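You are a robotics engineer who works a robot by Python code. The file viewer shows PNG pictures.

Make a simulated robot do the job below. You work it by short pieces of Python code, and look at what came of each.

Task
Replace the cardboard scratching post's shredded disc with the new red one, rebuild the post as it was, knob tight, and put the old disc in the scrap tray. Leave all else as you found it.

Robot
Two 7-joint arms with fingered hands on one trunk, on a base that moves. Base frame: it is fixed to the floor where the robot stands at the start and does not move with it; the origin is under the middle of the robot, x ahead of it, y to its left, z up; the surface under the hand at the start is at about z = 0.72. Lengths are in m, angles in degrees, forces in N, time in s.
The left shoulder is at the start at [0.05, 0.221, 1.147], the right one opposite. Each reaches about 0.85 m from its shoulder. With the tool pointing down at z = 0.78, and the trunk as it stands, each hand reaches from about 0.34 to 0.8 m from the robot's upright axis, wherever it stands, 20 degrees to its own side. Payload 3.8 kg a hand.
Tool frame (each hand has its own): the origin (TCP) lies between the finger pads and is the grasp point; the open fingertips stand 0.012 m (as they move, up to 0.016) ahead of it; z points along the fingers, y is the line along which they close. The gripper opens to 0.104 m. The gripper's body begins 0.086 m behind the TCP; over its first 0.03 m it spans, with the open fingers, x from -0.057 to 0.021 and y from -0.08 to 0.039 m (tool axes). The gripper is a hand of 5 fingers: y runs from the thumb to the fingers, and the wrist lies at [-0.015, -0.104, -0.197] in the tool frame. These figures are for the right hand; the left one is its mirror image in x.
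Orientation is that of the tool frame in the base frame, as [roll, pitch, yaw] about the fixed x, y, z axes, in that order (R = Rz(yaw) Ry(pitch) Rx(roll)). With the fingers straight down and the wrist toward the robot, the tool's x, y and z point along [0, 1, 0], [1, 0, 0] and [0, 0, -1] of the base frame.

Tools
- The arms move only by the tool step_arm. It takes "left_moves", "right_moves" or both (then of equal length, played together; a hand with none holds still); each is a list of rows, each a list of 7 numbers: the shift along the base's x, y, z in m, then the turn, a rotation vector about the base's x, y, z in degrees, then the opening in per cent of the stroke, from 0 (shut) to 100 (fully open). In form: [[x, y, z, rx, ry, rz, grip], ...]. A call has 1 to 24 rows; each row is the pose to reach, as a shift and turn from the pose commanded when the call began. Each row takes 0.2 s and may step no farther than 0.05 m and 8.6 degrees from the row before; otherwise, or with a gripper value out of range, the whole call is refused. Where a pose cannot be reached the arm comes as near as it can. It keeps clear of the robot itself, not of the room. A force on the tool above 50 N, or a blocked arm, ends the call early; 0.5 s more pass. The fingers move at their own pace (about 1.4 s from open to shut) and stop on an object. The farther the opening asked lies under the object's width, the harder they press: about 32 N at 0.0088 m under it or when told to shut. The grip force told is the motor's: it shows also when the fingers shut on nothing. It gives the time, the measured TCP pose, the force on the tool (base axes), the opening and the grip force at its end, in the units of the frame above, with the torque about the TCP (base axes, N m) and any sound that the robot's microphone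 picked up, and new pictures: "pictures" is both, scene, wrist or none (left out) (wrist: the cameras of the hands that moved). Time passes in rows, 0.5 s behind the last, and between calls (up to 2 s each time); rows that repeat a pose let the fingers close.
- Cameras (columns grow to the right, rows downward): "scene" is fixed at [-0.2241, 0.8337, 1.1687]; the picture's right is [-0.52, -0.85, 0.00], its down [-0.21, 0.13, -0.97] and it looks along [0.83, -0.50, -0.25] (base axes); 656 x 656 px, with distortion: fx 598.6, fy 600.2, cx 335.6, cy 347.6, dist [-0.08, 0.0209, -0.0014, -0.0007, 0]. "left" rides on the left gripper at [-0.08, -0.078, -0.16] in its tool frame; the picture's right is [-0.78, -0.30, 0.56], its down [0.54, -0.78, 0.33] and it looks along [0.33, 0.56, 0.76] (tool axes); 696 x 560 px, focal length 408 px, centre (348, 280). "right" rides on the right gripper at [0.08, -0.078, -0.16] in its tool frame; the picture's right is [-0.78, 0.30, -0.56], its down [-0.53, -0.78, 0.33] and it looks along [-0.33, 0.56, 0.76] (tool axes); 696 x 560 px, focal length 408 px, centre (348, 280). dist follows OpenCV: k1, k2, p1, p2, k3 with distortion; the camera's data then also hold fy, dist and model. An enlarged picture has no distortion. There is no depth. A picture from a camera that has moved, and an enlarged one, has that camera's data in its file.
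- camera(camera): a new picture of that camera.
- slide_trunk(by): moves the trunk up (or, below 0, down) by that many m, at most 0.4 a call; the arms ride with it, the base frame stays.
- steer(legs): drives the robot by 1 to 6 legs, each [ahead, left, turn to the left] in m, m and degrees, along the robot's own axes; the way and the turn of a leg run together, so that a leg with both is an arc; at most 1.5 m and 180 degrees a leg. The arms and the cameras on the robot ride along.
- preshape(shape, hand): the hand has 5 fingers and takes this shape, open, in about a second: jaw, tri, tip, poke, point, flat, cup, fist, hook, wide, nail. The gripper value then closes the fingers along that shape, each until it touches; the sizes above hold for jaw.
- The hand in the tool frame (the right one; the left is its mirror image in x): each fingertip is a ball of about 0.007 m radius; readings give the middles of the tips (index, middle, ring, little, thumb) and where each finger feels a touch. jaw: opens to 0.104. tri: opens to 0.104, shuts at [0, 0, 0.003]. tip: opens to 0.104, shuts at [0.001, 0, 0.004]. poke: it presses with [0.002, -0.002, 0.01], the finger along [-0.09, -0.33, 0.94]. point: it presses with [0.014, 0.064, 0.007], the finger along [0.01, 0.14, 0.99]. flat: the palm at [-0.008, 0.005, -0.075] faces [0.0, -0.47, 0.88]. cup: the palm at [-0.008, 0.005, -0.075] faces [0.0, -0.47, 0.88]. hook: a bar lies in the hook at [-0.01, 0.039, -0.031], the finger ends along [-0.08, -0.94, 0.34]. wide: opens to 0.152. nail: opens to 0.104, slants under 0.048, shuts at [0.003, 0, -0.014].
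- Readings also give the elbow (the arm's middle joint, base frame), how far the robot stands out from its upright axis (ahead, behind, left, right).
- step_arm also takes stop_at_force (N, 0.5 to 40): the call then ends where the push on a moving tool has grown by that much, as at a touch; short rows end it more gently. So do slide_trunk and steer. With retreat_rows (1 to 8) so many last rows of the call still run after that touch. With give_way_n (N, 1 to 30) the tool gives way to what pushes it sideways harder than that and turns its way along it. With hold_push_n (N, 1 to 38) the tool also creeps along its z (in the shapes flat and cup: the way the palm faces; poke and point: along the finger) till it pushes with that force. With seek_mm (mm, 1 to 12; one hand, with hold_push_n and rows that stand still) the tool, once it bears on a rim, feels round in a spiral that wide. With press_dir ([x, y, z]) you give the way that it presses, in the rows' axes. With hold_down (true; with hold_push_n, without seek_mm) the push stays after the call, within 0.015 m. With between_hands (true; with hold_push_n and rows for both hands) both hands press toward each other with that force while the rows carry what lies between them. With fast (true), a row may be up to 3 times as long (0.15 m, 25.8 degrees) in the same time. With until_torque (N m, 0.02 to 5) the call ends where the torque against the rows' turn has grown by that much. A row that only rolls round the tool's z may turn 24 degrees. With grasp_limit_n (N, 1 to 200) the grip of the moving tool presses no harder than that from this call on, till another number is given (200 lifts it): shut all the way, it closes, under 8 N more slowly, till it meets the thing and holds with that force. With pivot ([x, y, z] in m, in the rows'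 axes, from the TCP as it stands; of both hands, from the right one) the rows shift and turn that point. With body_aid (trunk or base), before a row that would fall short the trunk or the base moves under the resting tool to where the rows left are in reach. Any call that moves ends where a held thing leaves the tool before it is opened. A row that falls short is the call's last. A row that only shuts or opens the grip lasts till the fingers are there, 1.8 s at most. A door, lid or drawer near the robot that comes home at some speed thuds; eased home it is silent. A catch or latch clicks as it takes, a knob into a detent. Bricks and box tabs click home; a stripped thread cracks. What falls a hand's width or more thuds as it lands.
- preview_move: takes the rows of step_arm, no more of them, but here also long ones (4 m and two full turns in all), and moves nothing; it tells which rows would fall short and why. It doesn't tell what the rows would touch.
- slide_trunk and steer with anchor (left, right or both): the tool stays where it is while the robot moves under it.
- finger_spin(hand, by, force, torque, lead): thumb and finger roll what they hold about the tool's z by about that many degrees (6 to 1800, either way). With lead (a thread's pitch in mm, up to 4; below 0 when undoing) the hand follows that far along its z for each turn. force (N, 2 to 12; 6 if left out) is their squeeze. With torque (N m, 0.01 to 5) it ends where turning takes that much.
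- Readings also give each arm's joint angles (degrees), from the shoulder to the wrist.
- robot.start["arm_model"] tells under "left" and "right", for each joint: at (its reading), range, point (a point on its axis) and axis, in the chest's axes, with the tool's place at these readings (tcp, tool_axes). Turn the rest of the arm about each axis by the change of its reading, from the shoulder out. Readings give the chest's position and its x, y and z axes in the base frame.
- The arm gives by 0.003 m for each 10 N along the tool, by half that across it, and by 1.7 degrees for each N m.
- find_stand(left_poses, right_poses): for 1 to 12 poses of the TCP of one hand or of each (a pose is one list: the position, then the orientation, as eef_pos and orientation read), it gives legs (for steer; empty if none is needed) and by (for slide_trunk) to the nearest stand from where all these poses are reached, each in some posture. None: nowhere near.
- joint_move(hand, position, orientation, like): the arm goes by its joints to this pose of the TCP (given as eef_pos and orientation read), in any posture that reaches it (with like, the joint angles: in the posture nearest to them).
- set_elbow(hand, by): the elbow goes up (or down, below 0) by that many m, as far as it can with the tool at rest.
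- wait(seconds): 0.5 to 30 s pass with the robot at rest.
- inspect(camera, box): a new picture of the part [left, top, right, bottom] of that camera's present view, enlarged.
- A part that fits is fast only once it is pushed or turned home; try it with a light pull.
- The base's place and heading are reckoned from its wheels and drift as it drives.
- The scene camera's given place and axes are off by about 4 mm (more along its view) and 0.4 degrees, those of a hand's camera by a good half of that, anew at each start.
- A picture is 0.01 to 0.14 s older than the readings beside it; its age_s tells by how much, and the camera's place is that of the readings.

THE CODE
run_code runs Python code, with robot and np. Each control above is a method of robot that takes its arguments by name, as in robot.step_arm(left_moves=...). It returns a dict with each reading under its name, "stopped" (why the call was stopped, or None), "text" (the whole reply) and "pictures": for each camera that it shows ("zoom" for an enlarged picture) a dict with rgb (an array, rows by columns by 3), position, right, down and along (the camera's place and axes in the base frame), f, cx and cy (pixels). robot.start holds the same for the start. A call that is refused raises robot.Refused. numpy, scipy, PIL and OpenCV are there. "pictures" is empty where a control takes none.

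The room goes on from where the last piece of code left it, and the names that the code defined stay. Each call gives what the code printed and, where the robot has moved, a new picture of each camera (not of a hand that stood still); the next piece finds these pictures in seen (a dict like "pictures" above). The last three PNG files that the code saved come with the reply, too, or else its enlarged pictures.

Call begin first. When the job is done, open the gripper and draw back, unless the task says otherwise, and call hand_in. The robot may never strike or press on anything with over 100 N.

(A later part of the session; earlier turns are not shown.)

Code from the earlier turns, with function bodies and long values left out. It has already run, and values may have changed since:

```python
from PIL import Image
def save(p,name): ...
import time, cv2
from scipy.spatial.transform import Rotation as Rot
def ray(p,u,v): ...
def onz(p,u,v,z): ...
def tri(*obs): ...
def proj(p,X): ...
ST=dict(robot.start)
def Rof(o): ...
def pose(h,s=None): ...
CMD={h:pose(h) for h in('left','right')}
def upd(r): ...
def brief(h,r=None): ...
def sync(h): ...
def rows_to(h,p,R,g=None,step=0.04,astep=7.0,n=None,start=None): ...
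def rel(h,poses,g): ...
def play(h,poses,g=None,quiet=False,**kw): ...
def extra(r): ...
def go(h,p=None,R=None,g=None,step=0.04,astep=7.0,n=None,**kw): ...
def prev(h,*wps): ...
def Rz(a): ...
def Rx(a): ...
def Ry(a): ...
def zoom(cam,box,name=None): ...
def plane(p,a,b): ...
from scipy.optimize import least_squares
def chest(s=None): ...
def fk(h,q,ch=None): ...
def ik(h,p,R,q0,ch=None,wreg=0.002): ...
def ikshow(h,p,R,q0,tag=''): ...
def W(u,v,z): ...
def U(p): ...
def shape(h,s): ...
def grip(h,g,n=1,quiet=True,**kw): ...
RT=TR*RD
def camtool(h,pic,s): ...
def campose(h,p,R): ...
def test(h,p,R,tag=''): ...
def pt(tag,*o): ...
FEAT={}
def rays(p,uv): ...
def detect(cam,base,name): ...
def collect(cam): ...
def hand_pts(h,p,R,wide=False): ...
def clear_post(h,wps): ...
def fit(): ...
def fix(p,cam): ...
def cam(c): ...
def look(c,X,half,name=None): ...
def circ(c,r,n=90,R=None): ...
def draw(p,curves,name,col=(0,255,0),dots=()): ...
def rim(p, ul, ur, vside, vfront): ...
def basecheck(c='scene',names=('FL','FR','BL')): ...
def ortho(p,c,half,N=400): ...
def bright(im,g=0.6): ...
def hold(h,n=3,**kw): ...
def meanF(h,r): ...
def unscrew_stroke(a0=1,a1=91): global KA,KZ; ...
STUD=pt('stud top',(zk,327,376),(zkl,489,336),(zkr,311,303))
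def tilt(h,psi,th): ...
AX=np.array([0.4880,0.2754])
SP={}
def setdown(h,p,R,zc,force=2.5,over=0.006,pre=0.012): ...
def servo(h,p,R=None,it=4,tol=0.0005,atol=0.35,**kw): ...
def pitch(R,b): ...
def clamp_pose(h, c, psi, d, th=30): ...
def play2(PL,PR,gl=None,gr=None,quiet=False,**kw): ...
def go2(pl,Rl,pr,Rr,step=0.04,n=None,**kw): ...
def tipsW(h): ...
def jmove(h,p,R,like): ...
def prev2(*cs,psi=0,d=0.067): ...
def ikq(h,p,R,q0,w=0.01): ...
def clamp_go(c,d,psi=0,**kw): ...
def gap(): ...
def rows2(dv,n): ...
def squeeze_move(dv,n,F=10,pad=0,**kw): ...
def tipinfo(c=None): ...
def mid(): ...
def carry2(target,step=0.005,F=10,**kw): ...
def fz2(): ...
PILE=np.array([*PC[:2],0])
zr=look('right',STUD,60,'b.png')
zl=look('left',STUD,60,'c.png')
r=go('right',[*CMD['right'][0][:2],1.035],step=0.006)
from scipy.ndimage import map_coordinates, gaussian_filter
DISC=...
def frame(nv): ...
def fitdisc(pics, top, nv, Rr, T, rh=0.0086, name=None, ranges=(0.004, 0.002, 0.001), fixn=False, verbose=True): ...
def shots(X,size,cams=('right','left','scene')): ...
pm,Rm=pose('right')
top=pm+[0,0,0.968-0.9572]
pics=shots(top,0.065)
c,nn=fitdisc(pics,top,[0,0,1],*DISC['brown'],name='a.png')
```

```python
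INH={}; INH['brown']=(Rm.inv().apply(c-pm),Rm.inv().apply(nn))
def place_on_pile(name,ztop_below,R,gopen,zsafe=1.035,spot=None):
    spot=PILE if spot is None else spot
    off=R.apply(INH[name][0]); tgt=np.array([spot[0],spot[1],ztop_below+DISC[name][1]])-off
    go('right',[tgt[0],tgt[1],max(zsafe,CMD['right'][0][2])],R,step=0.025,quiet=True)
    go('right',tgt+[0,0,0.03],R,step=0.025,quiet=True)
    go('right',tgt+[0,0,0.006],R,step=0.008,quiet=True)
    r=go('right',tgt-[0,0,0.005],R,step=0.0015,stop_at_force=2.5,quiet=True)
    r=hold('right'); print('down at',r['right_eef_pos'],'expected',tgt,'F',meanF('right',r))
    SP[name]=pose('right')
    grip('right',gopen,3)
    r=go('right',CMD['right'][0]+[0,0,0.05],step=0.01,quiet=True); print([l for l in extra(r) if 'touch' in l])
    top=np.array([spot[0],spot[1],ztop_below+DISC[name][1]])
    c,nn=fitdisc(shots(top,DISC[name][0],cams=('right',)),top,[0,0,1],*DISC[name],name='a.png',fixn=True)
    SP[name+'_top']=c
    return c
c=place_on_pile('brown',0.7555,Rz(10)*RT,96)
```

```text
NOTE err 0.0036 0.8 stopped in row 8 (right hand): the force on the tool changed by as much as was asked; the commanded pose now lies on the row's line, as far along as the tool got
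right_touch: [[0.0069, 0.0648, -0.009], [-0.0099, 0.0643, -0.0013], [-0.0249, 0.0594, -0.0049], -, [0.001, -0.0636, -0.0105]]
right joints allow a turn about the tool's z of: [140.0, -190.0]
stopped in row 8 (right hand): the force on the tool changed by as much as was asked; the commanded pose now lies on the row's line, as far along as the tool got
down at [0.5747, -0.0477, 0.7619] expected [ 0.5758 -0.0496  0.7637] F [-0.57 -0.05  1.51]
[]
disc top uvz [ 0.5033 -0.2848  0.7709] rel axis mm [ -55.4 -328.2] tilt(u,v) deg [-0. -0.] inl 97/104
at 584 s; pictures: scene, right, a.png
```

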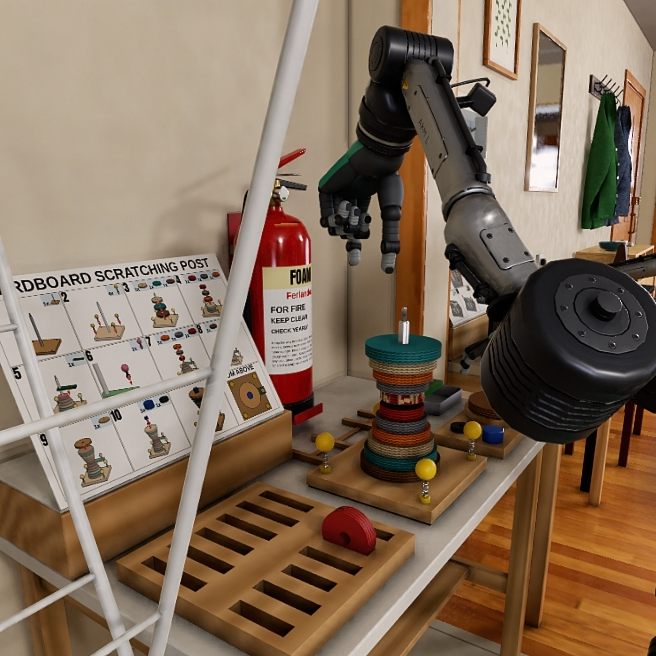

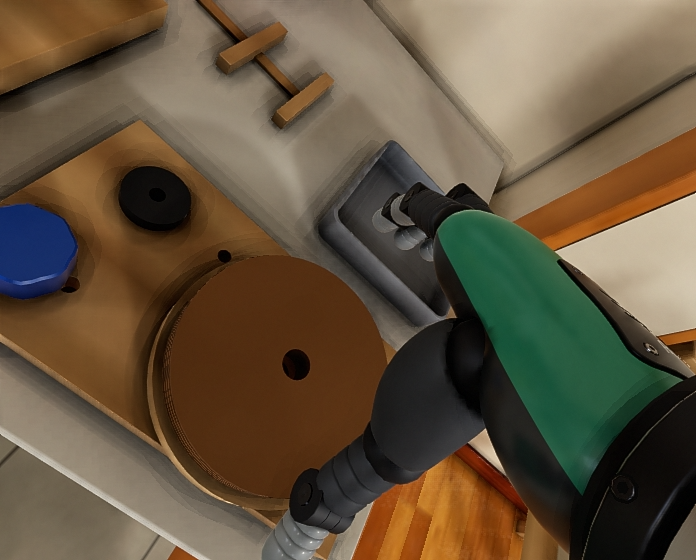

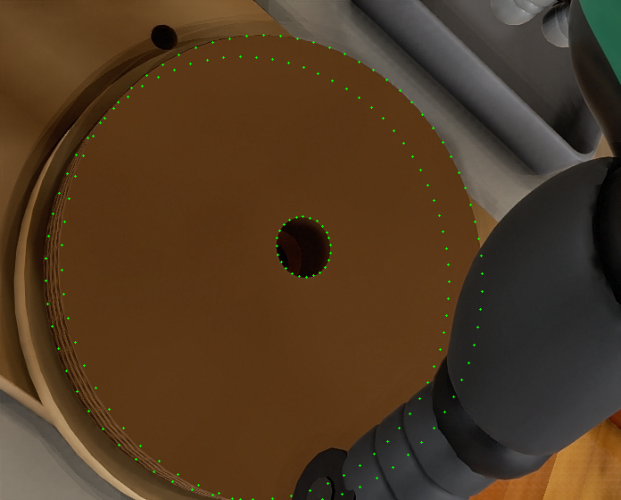

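```python
ZTOP=dict(brown=0.968,teal=0.950,beige=0.932,orange=0.914,grey=0.896,red=0.878)
def take_off(name,R,dz_tcp,gopen,gclose,F=10,xy=(0,0)):
    p=np.array([AX[0]+xy[0],AX[1]+xy[1],ZTOP[name]+dz_tcp])
    go('right',[*CMD['right'][0][:2],max(1.035,CMD['right'][0][2])],quiet=True,step=0.03)
    go('right',[p[0],p[1],1.035],R,g=gopen,quiet=True,step=0.03)
    r=go('right',p+[0,0,0.03],R,quiet=True,step=0.01,stop_at_force=5)
    if r['stopped']: return None
    r=go('right',p,R,step=0.003,stop_at_force=4,quiet=True)
    if r['stopped']: return None
    print('servo',servo('right',p,R,it=2,tol=0.001))
    look('scene',[*AX,ZTOP[name]+0.02],70,'b.png')
    r=grip('right',gclose,5,quiet=False,grasp_limit_n=F)
    return pose('right')
def lift_off(name,zend=1.026):
    pm0,Rm0=pose('right'); dz=ZTOP[name]-pm0[2]
    r=go('right',CMD['right'][0]+[0,0,0.012],step=0.002,stop_at_force=8,quiet=True); r=hold('right'); f=meanF('right',r); print('lifted',r['right_eef_pos'],'F',f)
    if r['stopped']: return
    corr=np.clip(f*0.0004,-0.0015,0.0015)*[1,1,0]
    r=go('right',[*(CMD['right'][0]+corr)[:2],zend+0.018-dz],step=0.004,stop_at_force=8)
    pm,Rm=pose('right'); top=np.array([*(AX+pm[:2]-pm0[:2]),pm[2]+dz])
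    c,nn=fitdisc(shots(top,DISC[name][0]),top,[0,0,1],*DISC[name],name='a.png')
    INH[name]=(Rm.inv().apply(c-pm),Rm.inv().apply(nn)); print('in tool',INH[name])
Rg=Rz(20)*RT
g=take_off('teal',Rg,-0.0085,90,68)
if g: lift_off('teal')
```

```text
servo [ 0.1 -0.1  0.3]
left_mean force: [0.15, 0.04, 0.0]
right_mean force: [1.33, 1.06, 1.69]
right_touch: [[0.0069, 0.0562, -0.0076], [-0.0101, 0.0547, 0.0029], [-0.0248, 0.0509, 0.0], -, [0.0004, -0.061, -0.0078]]
right joints allow a turn about the tool's z of: [110.0, -110.0]
right t 598.3 pos [0.4899, 0.2756, 0.9432] ori [179.6, 0.1, 135.2] F [3.2, 1.1, 3.0] T [0.12, -0.04, 0.0] w 0.1114 gf 9.6 elb [0.4301, -0.1329, 1.0802] stop None
lifted [0.4898, 0.2772, 0.9511] F [ 3.81  3.76 -3.06]
right_touch: [[0.0068, 0.0539, -0.0044], [-0.01, 0.0539, 0.003], -, -, [0.0003, -0.0636, -0.009]]
right joints allow a turn about the tool's z of: [100.0, -100.0]
right t 605.3 pos [0.4897, 0.2773, 1.0373] ori [179.8, 0.2, 135.2] F [-1.4, -0.5, -0.3] T [0.0, 0.01, 0.01] w 0.1141 gf 10.7 elb [0.4355, -0.1173, 1.1227] stop None
disc top uvz [0.5581 0.0426 1.043 ] rel axis mm [-0.6 -0.7] tilt(u,v) deg [1.1 2.2] inl 250/348
in tool (array([-0.0006, -0.0033, -0.0057]), array([ 0.0251,  0.0346, -0.9991]))
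at 605 s; pictures: scene, right, b.png, a.png
```

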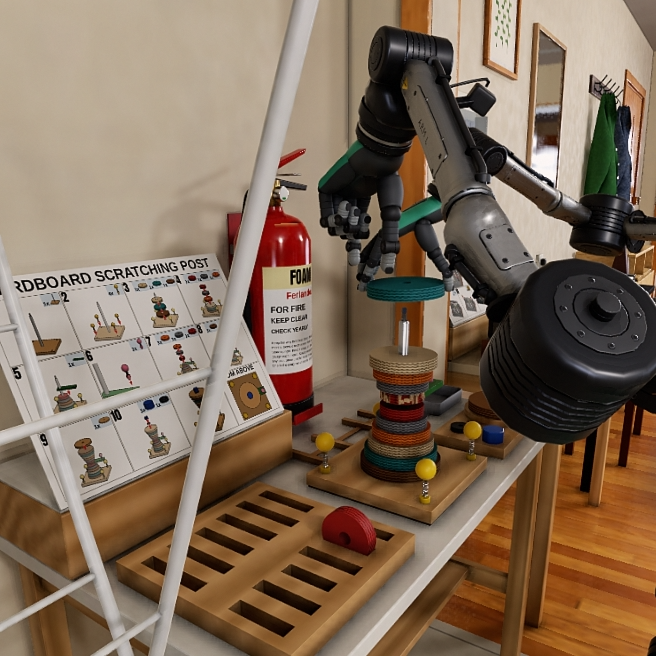

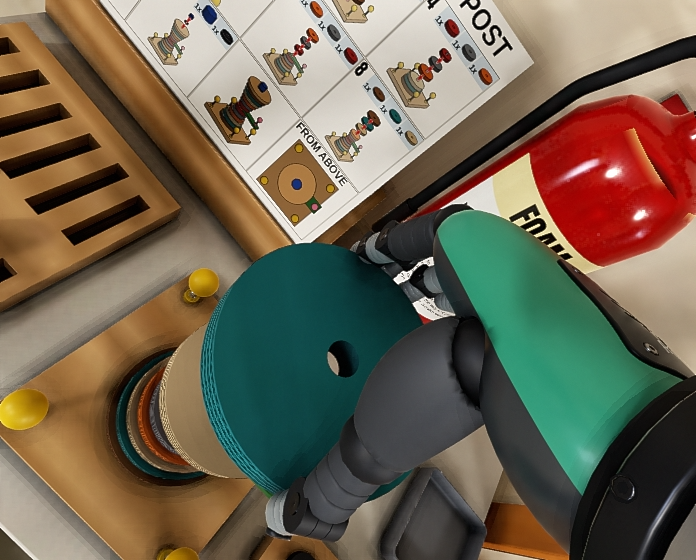

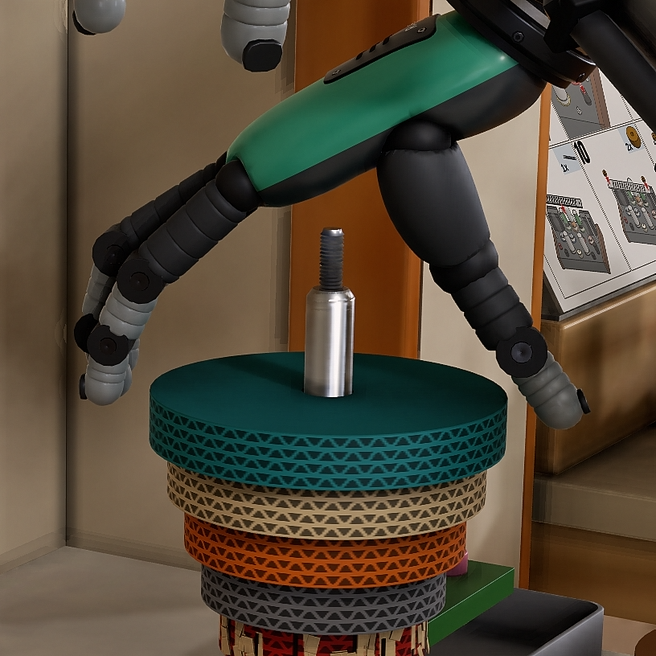

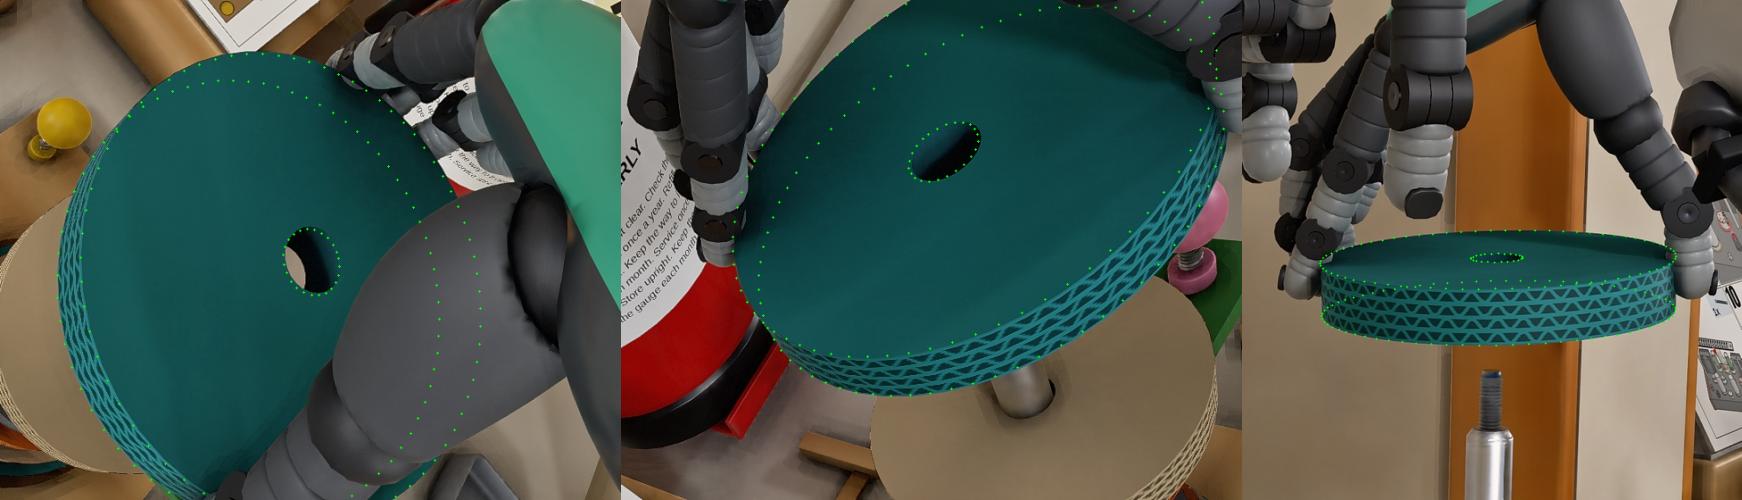

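```python
def level(R,name):
    n=R.apply(INH[name][1]); ax=np.cross(n,[0,0,1]); s=np.linalg.norm(ax)
    return R if s<1e-6 else Rot.from_rotvec(ax/s*np.arcsin(s))*R
PILE=np.array([*SP['brown_top'][:2],0])
c=place_on_pile('teal',0.7715,level(Rz(10)*RT,'teal'),90)
import shutil; shutil.copy('a.png','c.png')
g=take_off('beige',Rg,-0.0035,83,60)
```

```text
NOTE err 0.0051 0.4 stopped in row 8 (right hand): the force on the tool changed by as much as was asked; the commanded pose now lies on the row's line, as far along as the tool got
right_touch: [[0.006, 0.0544, -0.0042], [-0.01, 0.0547, 0.0021], [-0.0248, 0.0492, 0.0007], -, [0.0013, -0.0611, -0.0076]]
right joints allow a turn about the tool's z of: [140.0, -190.0]
stopped in row 8 (right hand): the force on the tool changed by as much as was asked; the commanded pose now lies on the row's line, as far along as the tool got
down at [0.5798, -0.0448, 0.7833] expected [ 0.5789 -0.0428  0.7839] F [ 0.49 -0.13  1.75]
[]
disc top uvz [ 0.5023 -0.2851  0.7911] rel axis mm [ -56.4 -328.5] tilt(u,v) deg [ 0. -0.] inl 107/115
servo [-0.6 -0.2 -0.4]
left_mean force: [0.13, 0.06, 0.08]
right_mean force: [0.23, -0.01, 1.33]
right_touch: [[0.0067, 0.0519, -0.0054], [-0.0108, 0.0519, 0.0028], -, -, [0.0011, -0.0531, -0.0043]]
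right joints allow a turn about the tool's z of: [110.0, -110.0]
right t 633.0 pos [0.4871, 0.2749, 0.9286] ori [-179.7, -0.1, 135.0] F [0.6, -0.2, 2.0] T [-0.02, 0.07, 0.02] w 0.0972 gf 10.0 elb [0.4283, -0.1348, 1.0682] stop None
at 633 s; pictures: scene, right, a.png, c.png, b.png
```

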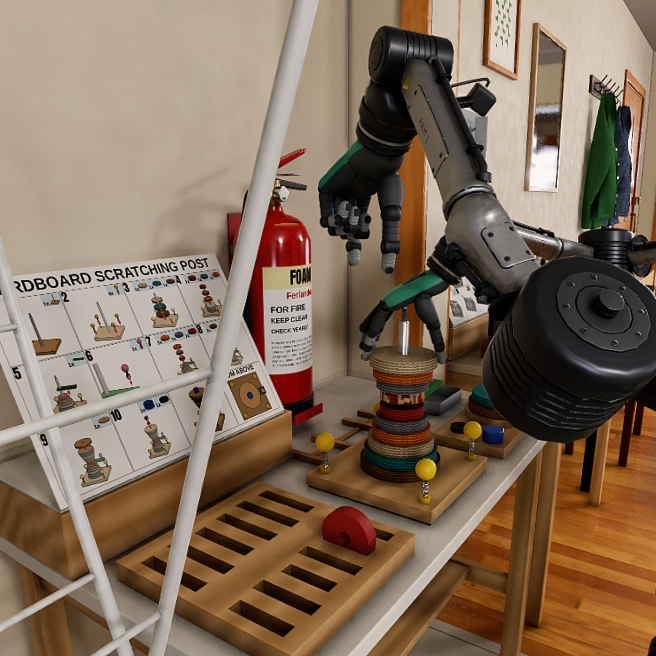

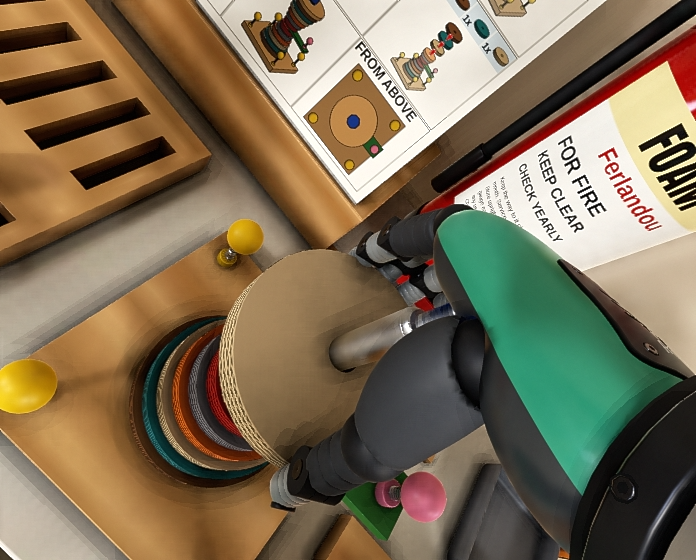

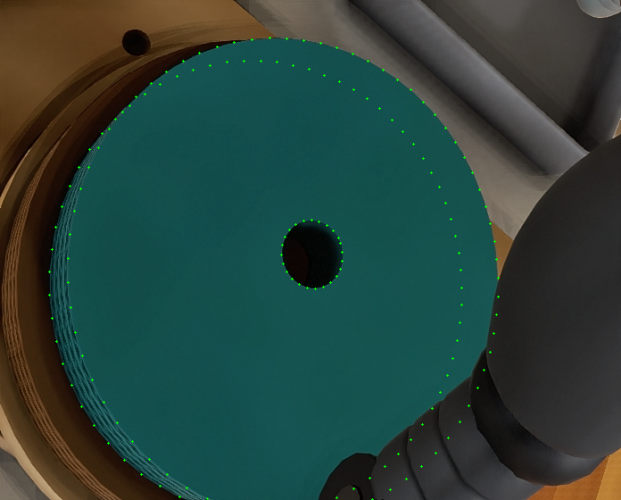

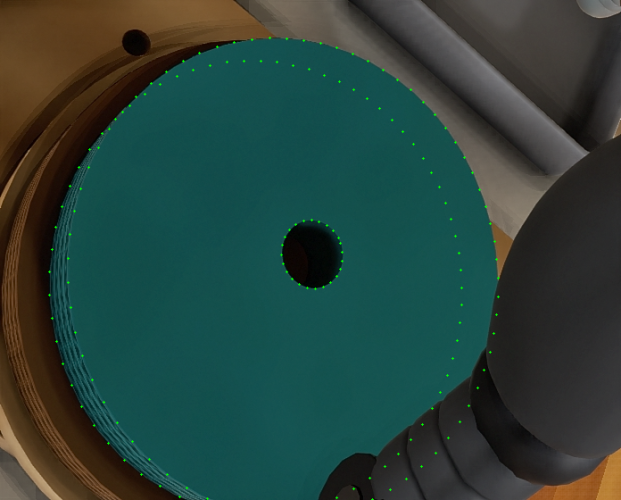

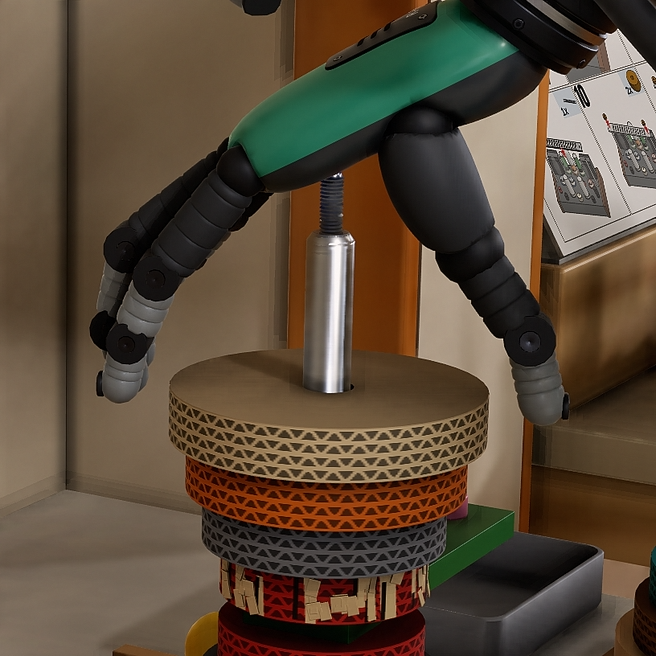

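```python
lift_off('beige'); shutil.copy('a.png','c.png')
n=INH['beige'][1]
if abs(n[2])>0.99:
    c=place_on_pile('beige',0.7895,level(Rz(10)*RT,'beige'),83)
```

```text
lifted [0.4887, 0.2759, 0.9393] F [ 0.19  0.02 -0.09]
right_touch: [[0.0059, 0.0507, -0.0027], [-0.0103, 0.0506, 0.004], -, -, [0.0015, -0.0541, -0.0047]]
right joints allow a turn about the tool's z of: [100.0, -110.0]
right_touch: [[0.0054, 0.0511, -0.0022], [-0.0101, 0.051, 0.0051], -, -, [-0.0001, -0.0538, -0.0017]]
right joints allow a turn about the tool's z of: [100.0, -110.0]
right t 641.7 pos [0.4883, 0.2751, 1.0416] ori [-179.7, -0.1, 135.0] F [-0.5, 0.4, -0.2] T [-0.01, 0.02, 0.0] w 0.1023 gf 9.6 elb [0.4309, -0.115, 1.122] stop None
disc top uvz [0.5583 0.0431 1.0446] rel axis mm [-0.3 -0.3] tilt(u,v) deg [-0.  -1.3] inl 184/299
in tool (array([ 0.0003, -0.0004, -0.003 ]), array([-0.02  , -0.0135, -0.9997]))
NOTE err 0.0060 0.3 stopped in row 7 (right hand): the force on the tool changed by as much as was asked; the commanded pose now lies on the row's line, as far along as the tool got
right_touch: [[0.0059, 0.0509, -0.0027], [-0.0098, 0.0513, 0.0046], -, -, [0.0006, -0.0542, -0.0034]]
right joints allow a turn about the tool's z of: [140.0, -190.0]
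stopped in row 7 (right hand): the force on the tool changed by as much as was asked; the commanded pose now lies on the row's line, as far along as the tool got
down at [0.5765, -0.0438, 0.8054] expected [ 0.577  -0.0455  0.8045] F [0.63 0.34 1.37]
[]
disc top uvz [ 0.5012 -0.283   0.8073] rel axis mm [ -57.5 -326.4] tilt(u,v) deg [ 0. -0.] inl 129/130
at 655 s; pictures: scene, right, c.png, a.png
```

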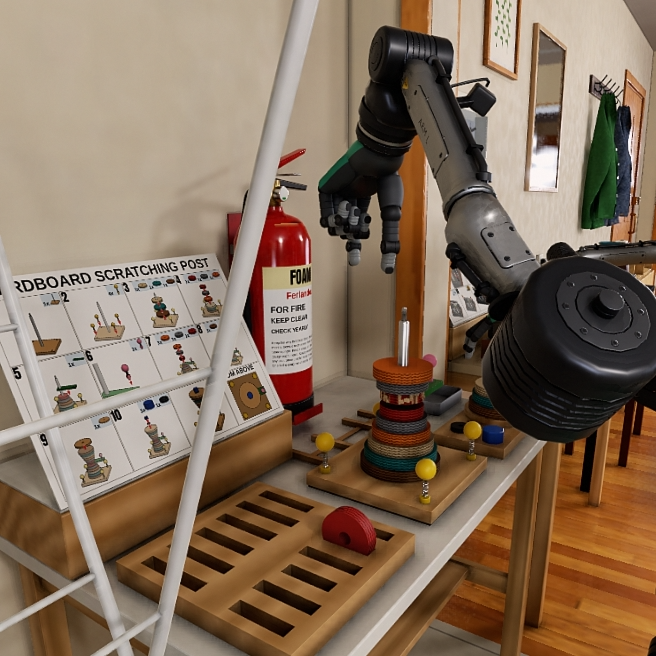

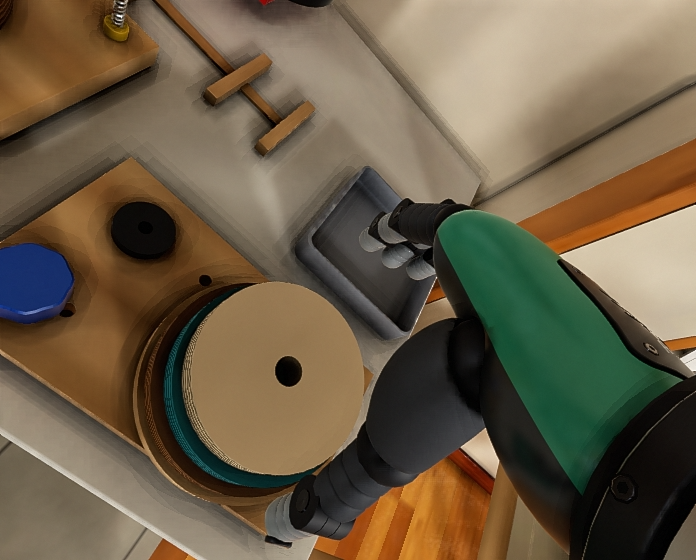

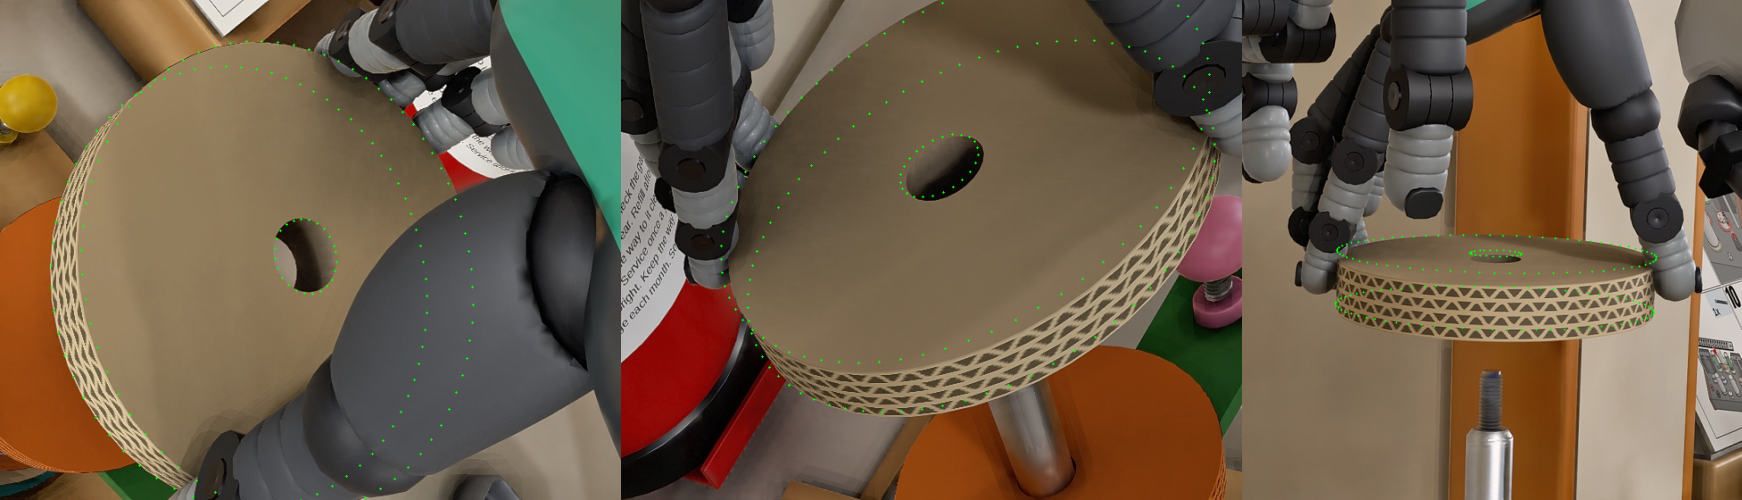

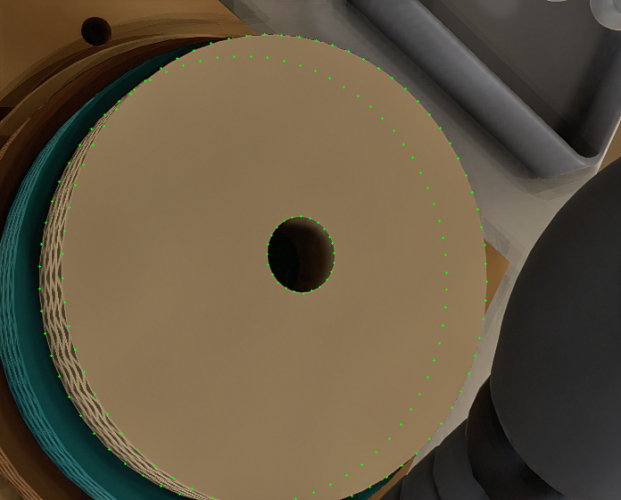

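```python
go('right',[*CMD['right'][0][:2],1.035],quiet=True,step=0.03)
shape('right','tri')
def tiltxy(psi,d=0.0015): return -d*Rz(psi).apply(W(0,1,0))[:2]
Ro=tilt('right',20,25)
g=take_off('orange',Ro,-0.0045,100,72,xy=tiltxy(20))
print(ST['right_fingertips'],tipsW('right')[[0,1,4],2])
look('left',[*AX,0.94],110,'a.png');
```

```text
servo [-0.8607  0.2607  0.4   ]
left_mean force: [-0.13, -0.1, 0.02]
right_mean force: [-0.8, -0.79, 0.19]
right_touch: [[0.0082, 0.0466, -0.0013], [-0.008, 0.0471, 0.0033], -, -, [0.0008, -0.0464, -0.0017]]
right joints allow a turn about the tool's z of: [120.0, -100.0]
right t 671.1 pos [0.4879, 0.2743, 0.9099] ori [-179.7, -24.7, 135.0] F [-2.3, -1.9, -0.2] T [0.01, -0.01, -0.03] w 0.0884 gf 10.3 elb [0.4223, -0.1831, 1.0209] stop None
[[0.0082, 0.0511, 0.0037], [-0.0093, 0.0511, 0.0039], [-0.0244, -0.0065, -0.0631], [-0.0369, -0.0072, -0.0683], [0.0, -0.0519, 0.0035]] [0.9097 0.9022 0.907 ]
at 671 s; pictures: scene, right, b.png, a.png
```

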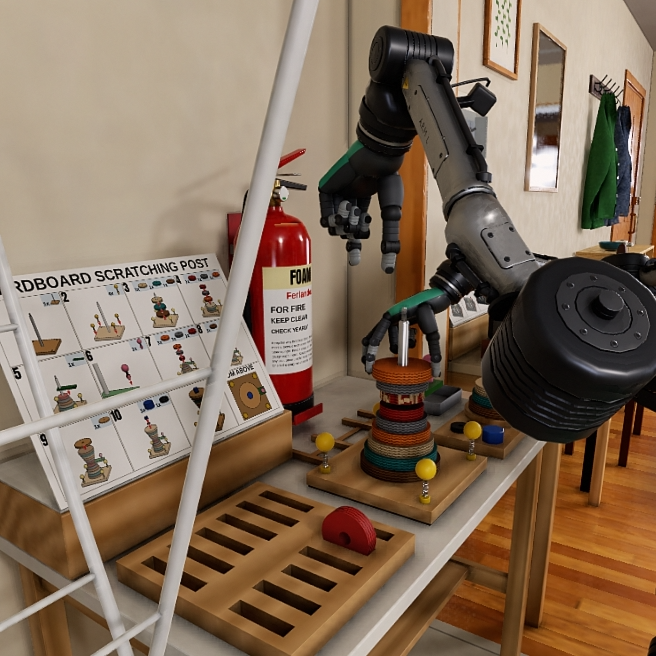

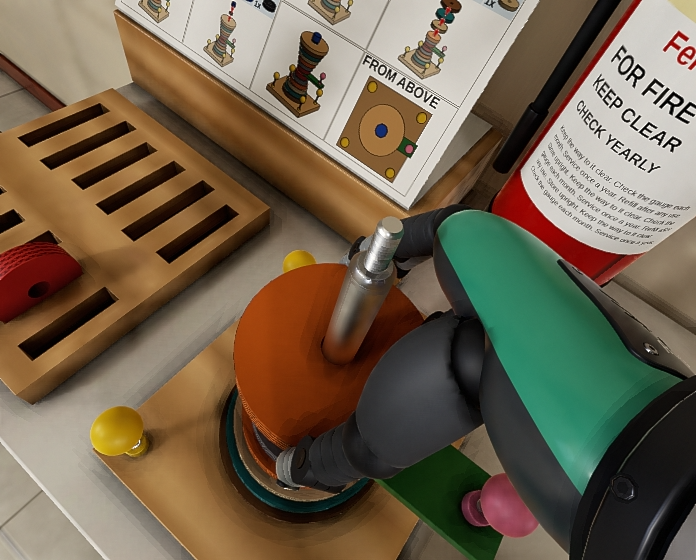

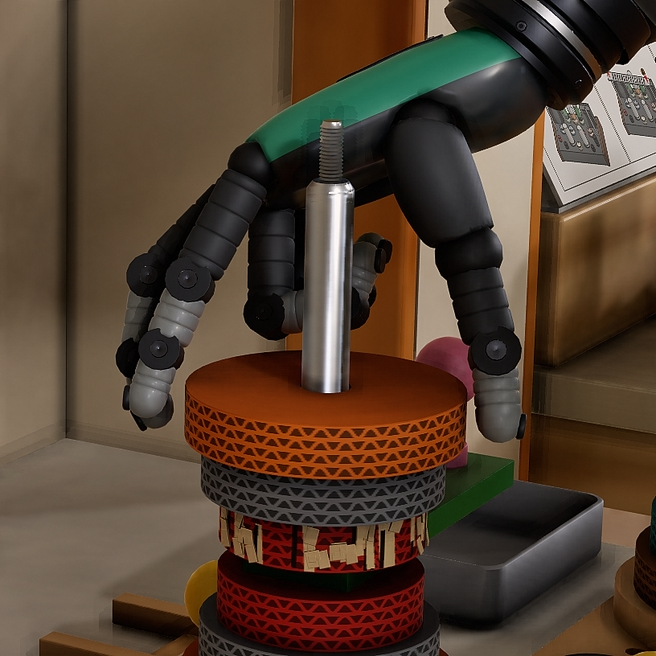

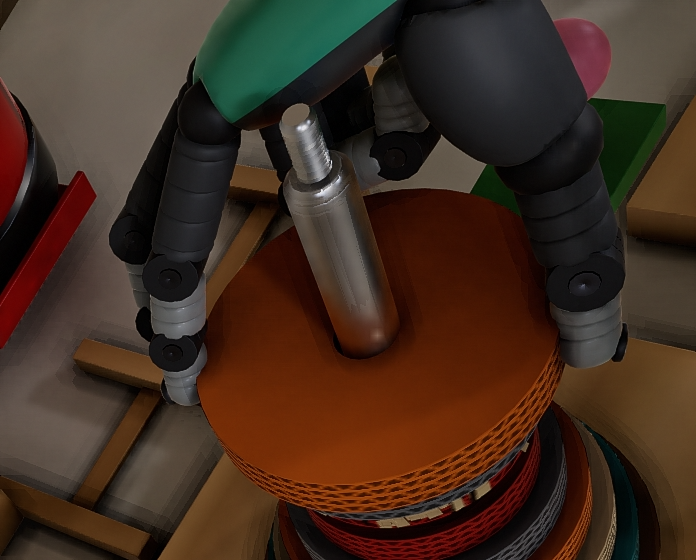

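```python
import io, contextlib, re
_fit1=fitdisc
def fitdisc(pics,top,nv,Rr,T,name=None,starts=((0,0,0),(0,0,-0.003),(0,0,0.003)),**kw):
    best=None
    for s in starts:
        b=io.StringIO()
        with contextlib.redirect_stdout(b): c,nn=_fit1(pics,np.array(top)+s,nv,Rr,T,**kw)
        k=int(re.search(r'inl (\d+)/',b.getvalue()).group(1))
        if best is None or k>best[0]: best=(k,c,nn)
    kw['ranges']=(0.0015,0.001)
    return _fit1(pics,best[1],best[2],Rr,T,name=name,**kw)
lift_off('orange'); shutil.copy('a.png','c.png')
n=pose('right')[1].apply(INH['orange'][1]); print(n)
if n[2]>0.99:
    c=place_on_pile('orange',0.8075,level(Ro,'orange'),100)
```

```text
lifted [0.4889, 0.2737, 0.9211] F [-0.9  -0.23 -0.55]
right_touch: [[0.008, 0.047, -0.002], [-0.008, 0.0473, 0.0041], -, -, [0.0, -0.0459, -0.0004]]
right joints allow a turn about the tool's z of: [120.0, -110.0]
right_touch: [[0.0078, 0.0471, -0.0015], [-0.0075, 0.0473, 0.0044], -, -, [0.0007, -0.0463, -0.0011]]
right joints allow a turn about the tool's z of: [110.0, -110.0]
right t 680.7 pos [0.488, 0.2742, 1.0403] ori [-179.9, -24.7, 134.9] F [0.5, -0.2, -0.8] T [0.02, -0.01, 0.02] w 0.0887 gf 10.1 elb [0.4366, -0.1629, 1.0772] stop None
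disc top uvz [0.5583 0.0453 1.0458] rel axis mm [-0.4  2. ] tilt(u,v) deg [ 0.5 -1.3] inl 248/320
in tool (array([ 0.0049,  0.0011, -0.0038]), array([ 0.3948, -0.001 , -0.9188]))
[ 0.0182 -0.0174  0.9997]
NOTE err 0.0056 0.4 stopped in row 7 (right hand): the force on the tool changed by as much as was asked; the commanded pose now lies on the row's line, as far along as the tool got
right_touch: [[0.0074, 0.0468, -0.0012], [-0.0094, 0.0478, 0.0057], -, -, [0.0006, -0.0456, -0.0019]]
right joints allow a turn about the tool's z of: [190.0, -110.0]
stopped in row 7 (right hand): the force on the tool changed by as much as was asked; the commanded pose now lies on the row's line, as far along as the tool got
down at [0.5779, -0.0487, 0.8202] expected [ 0.5778 -0.0483  0.8201] F [ 0.26 -0.35  1.28]
[]
disc top uvz [ 0.5024 -0.2857  0.8256] rel axis mm [ -56.3 -329. ] tilt(u,v) deg [ 0. -0.] inl 91/91
at 694 s; pictures: scene, right, c.png, a.png
```

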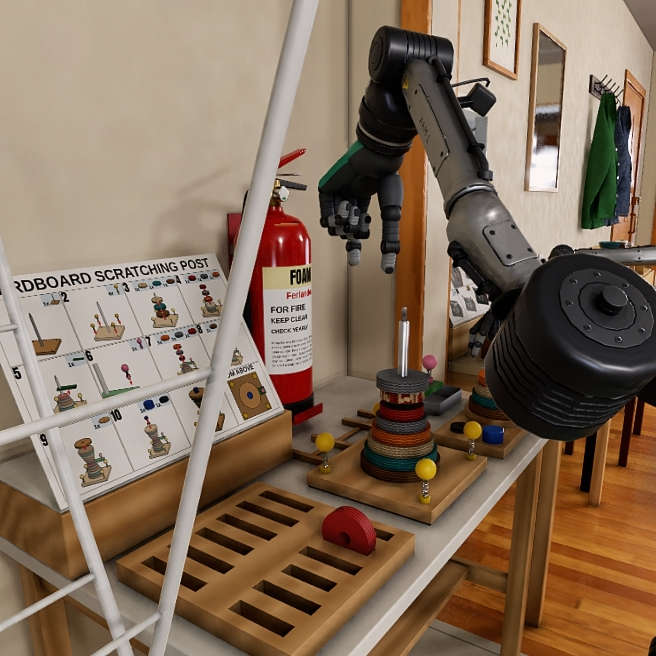

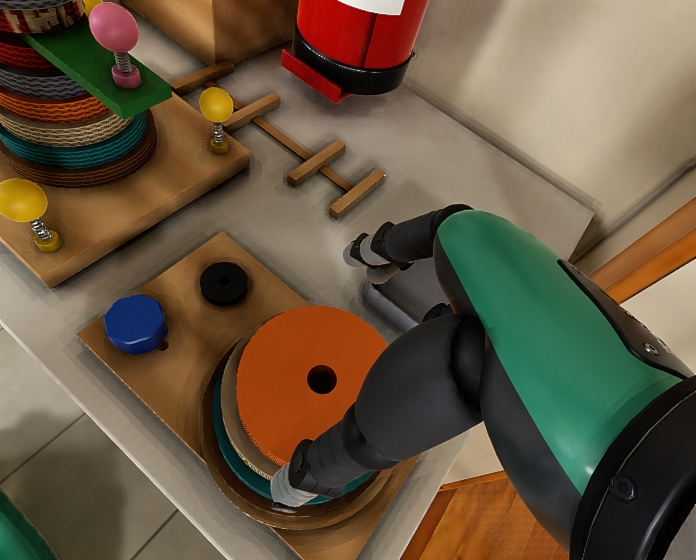

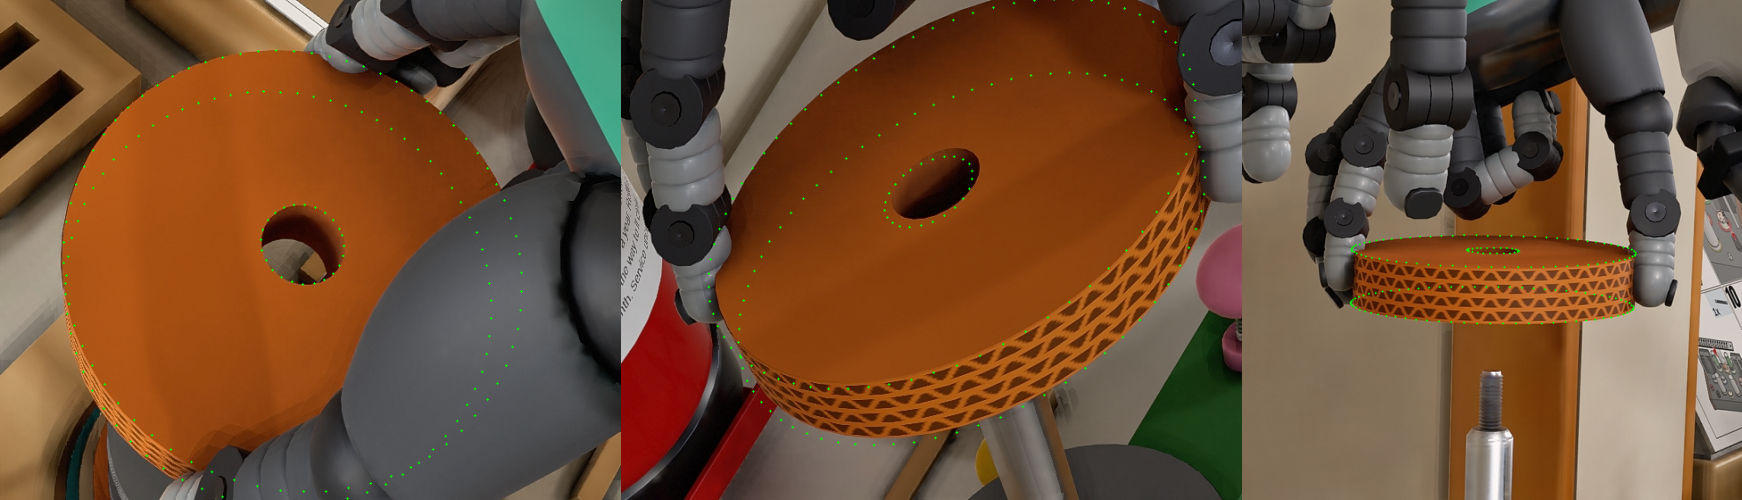

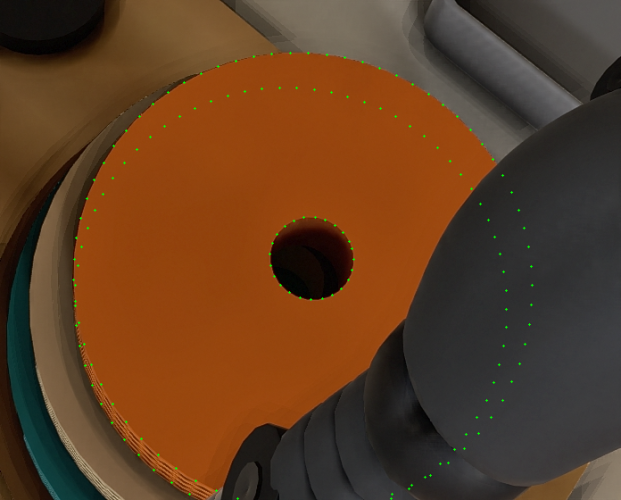

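```python
Ro=tilt('right',22,27)
g=take_off('grey',Ro,-0.0040,95,60,xy=tiltxy(22))
print(ST['right_fingertips'],tipsW('right')[[0,1,4],2])
if g:
    lift_off('grey'); shutil.copy('a.png','c.png')
    n=pose('right')[1].apply(INH['grey'][1]); print(n)
    if n[2]>0.99:
        c=place_on_pile('grey',0.8255,level(Ro,'grey'),95)
```

```text
servo [ 1.103 -1.177  0.2  ]
left_mean force: [-0.06, -0.06, -0.07]
right_mean force: [-0.61, -0.38, 0.05]
right_touch: [[0.0074, 0.0412, 0.0039], [-0.0082, 0.0411, 0.0043], -, -, [0.0003, -0.0404, 0.0033]]
right joints allow a turn about the tool's z of: [130.0, -100.0]
right t 708.8 pos [0.4899, 0.273, 0.8921] ori [-179.9, -27.2, 136.8] F [-1.0, -1.4, 0.9] T [0.01, 0.02, 0.0] w 0.0798 gf 9.9 elb [0.4116, -0.1892, 1.0091] stop None
[[0.0078, 0.0464, 0.0044], [-0.0089, 0.0463, 0.0037], [-0.0238, -0.0072, -0.0623], [-0.036, -0.0073, -0.0689], [-0.0002, -0.0461, 0.0031]] [0.8917 0.8847 0.8893]
lifted [0.4904, 0.2735, 0.9048] F [-1.29 -0.96 -0.79]
right_touch: [[0.0084, 0.0411, 0.0041], [-0.0077, 0.041, 0.0043], -, -, [0.0009, -0.0404, 0.0038]]
right joints allow a turn about the tool's z of: [120.0, -100.0]
right_touch: [[0.008, 0.0407, 0.0042], [-0.0084, 0.0411, 0.0041], -, -, [0.0003, -0.0401, 0.0041]]
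right joints allow a turn about the tool's z of: [110.0, -100.0]
right t 718.9 pos [0.489, 0.2742, 1.0399] ori [180.0, -27.2, 136.8] F [1.2, -0.3, 0.7] T [0.02, -0.01, 0.02] w 0.0795 gf 10.1 elb [0.4312, -0.1649, 1.0712] stop None
disc top uvz [0.559 0.043 1.046] rel axis mm [ 0.4 -0.3] tilt(u,v) deg [ 0.8 -2.8] inl 298/379
in tool (array([ 0.0038,  0.0004, -0.0049]), array([ 0.4114, -0.0053, -0.9115]))
[ 0.0333 -0.0386  0.9987]
NOTE err 0.0105 0.3 stopped in row 4 (right hand): the force on the tool changed by as much as was asked; the commanded pose now lies on the row's line, as far along as the tool got
right_touch: [[0.0079, 0.041, 0.0042], [-0.0095, 0.0414, 0.0057], -, -, [0.0, -0.0414, 0.0035]]
right joints allow a turn about the tool's z of: [190.0, -100.0]
stopped in row 4 (right hand): the force on the tool changed by as much as was asked; the commanded pose now lies on the row's line, as far along as the tool got
down at [0.5751, -0.0469, 0.8428] expected [ 0.5772 -0.0467  0.8375] F [-0.13 -0.32  1.17]
[]
disc top uvz [ 0.501  -0.2844  0.845 ] rel axis mm [ -57.6 -327.8] tilt(u,v) deg [0. 0.] inl 90/90
at 730 s; pictures: scene, right, b.png, c.png, a.png
```

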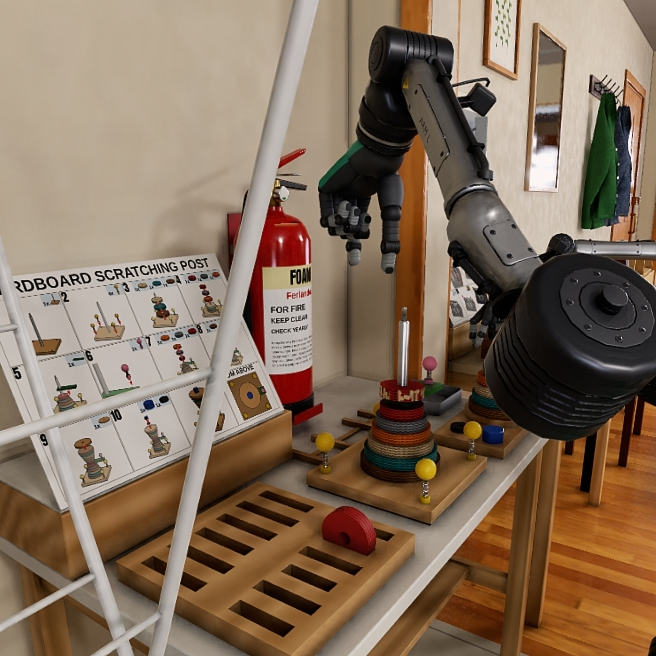

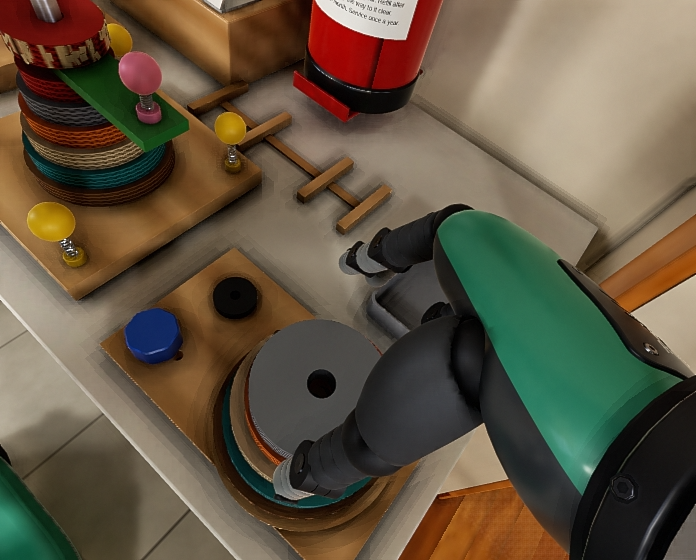

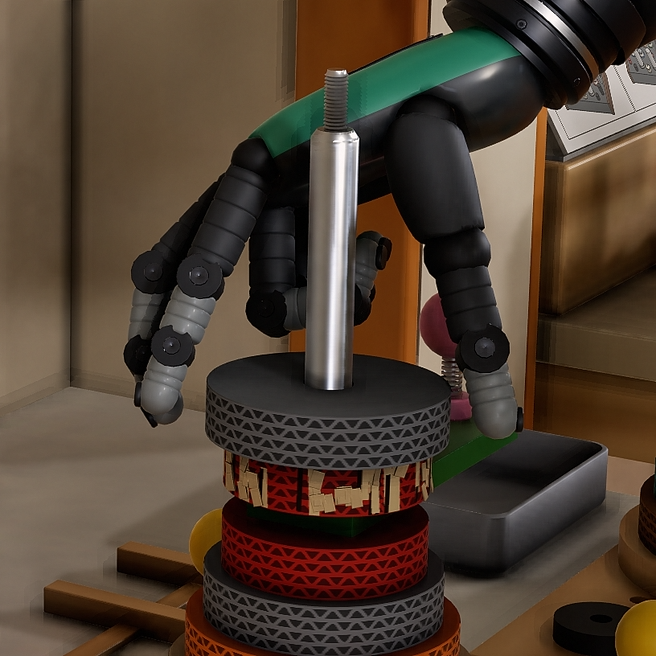

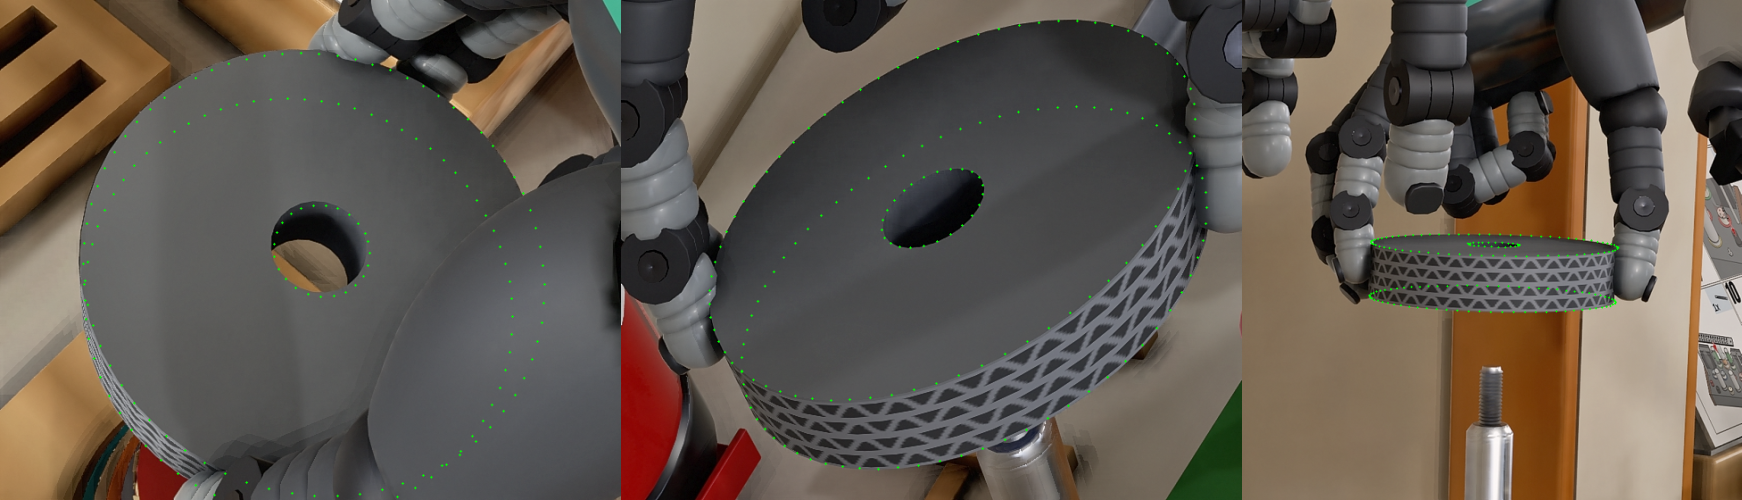

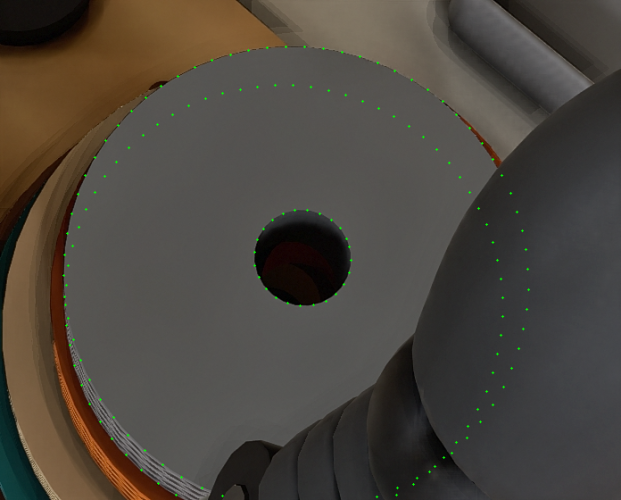

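```python
basecheck('scene',('FL','BL','PK')); basecheck('right',('FR','BR','PK'))
g=take_off('red',Ro,-0.0035,83,50,xy=tiltxy(22))
print(ST['right_fingertips'],tipsW('right')[[0,1,4],2])
look('right',FEAT['PK'],130,'a.png');
```

```text
base shift mm (u,v): {'FL': [0.8, -0.1], 'BL': [0.1, -0.2], 'PK': [-4.8, 13.7]}
base shift mm (u,v): {'FR': [0.2, 1.3], 'BR': [0.7, 1.4]}
servo [ 0.703 -0.177  0.3  ]
left_mean force: [-0.11, 0.17, 0.13]
right_mean force: [0.04, 0.36, 0.28]
right_touch: [[0.0071, 0.0337, 0.0045], [-0.008, 0.0333, 0.0045], -, -, [0.0, -0.0356, 0.0034]]
right joints allow a turn about the tool's z of: [130.0, -100.0]
right t 746.3 pos [0.4896, 0.2745, 0.8749] ori [179.9, -26.8, 137.4] F [0.4, 0.6, 0.5] T [0.04, -0.02, -0.03] w 0.0642 gf 9.9 elb [0.4095, -0.1873, 1.0005] stop None
[[0.0087, 0.0376, 0.0037], [-0.0094, 0.0385, 0.0036], [-0.025, -0.0061, -0.0636], [-0.0362, -0.0066, -0.0692], [-0.0003, -0.0408, 0.0028]] [0.8756 0.8675 0.8722]
at 746 s; pictures: scene, right, b.png, a.png
```

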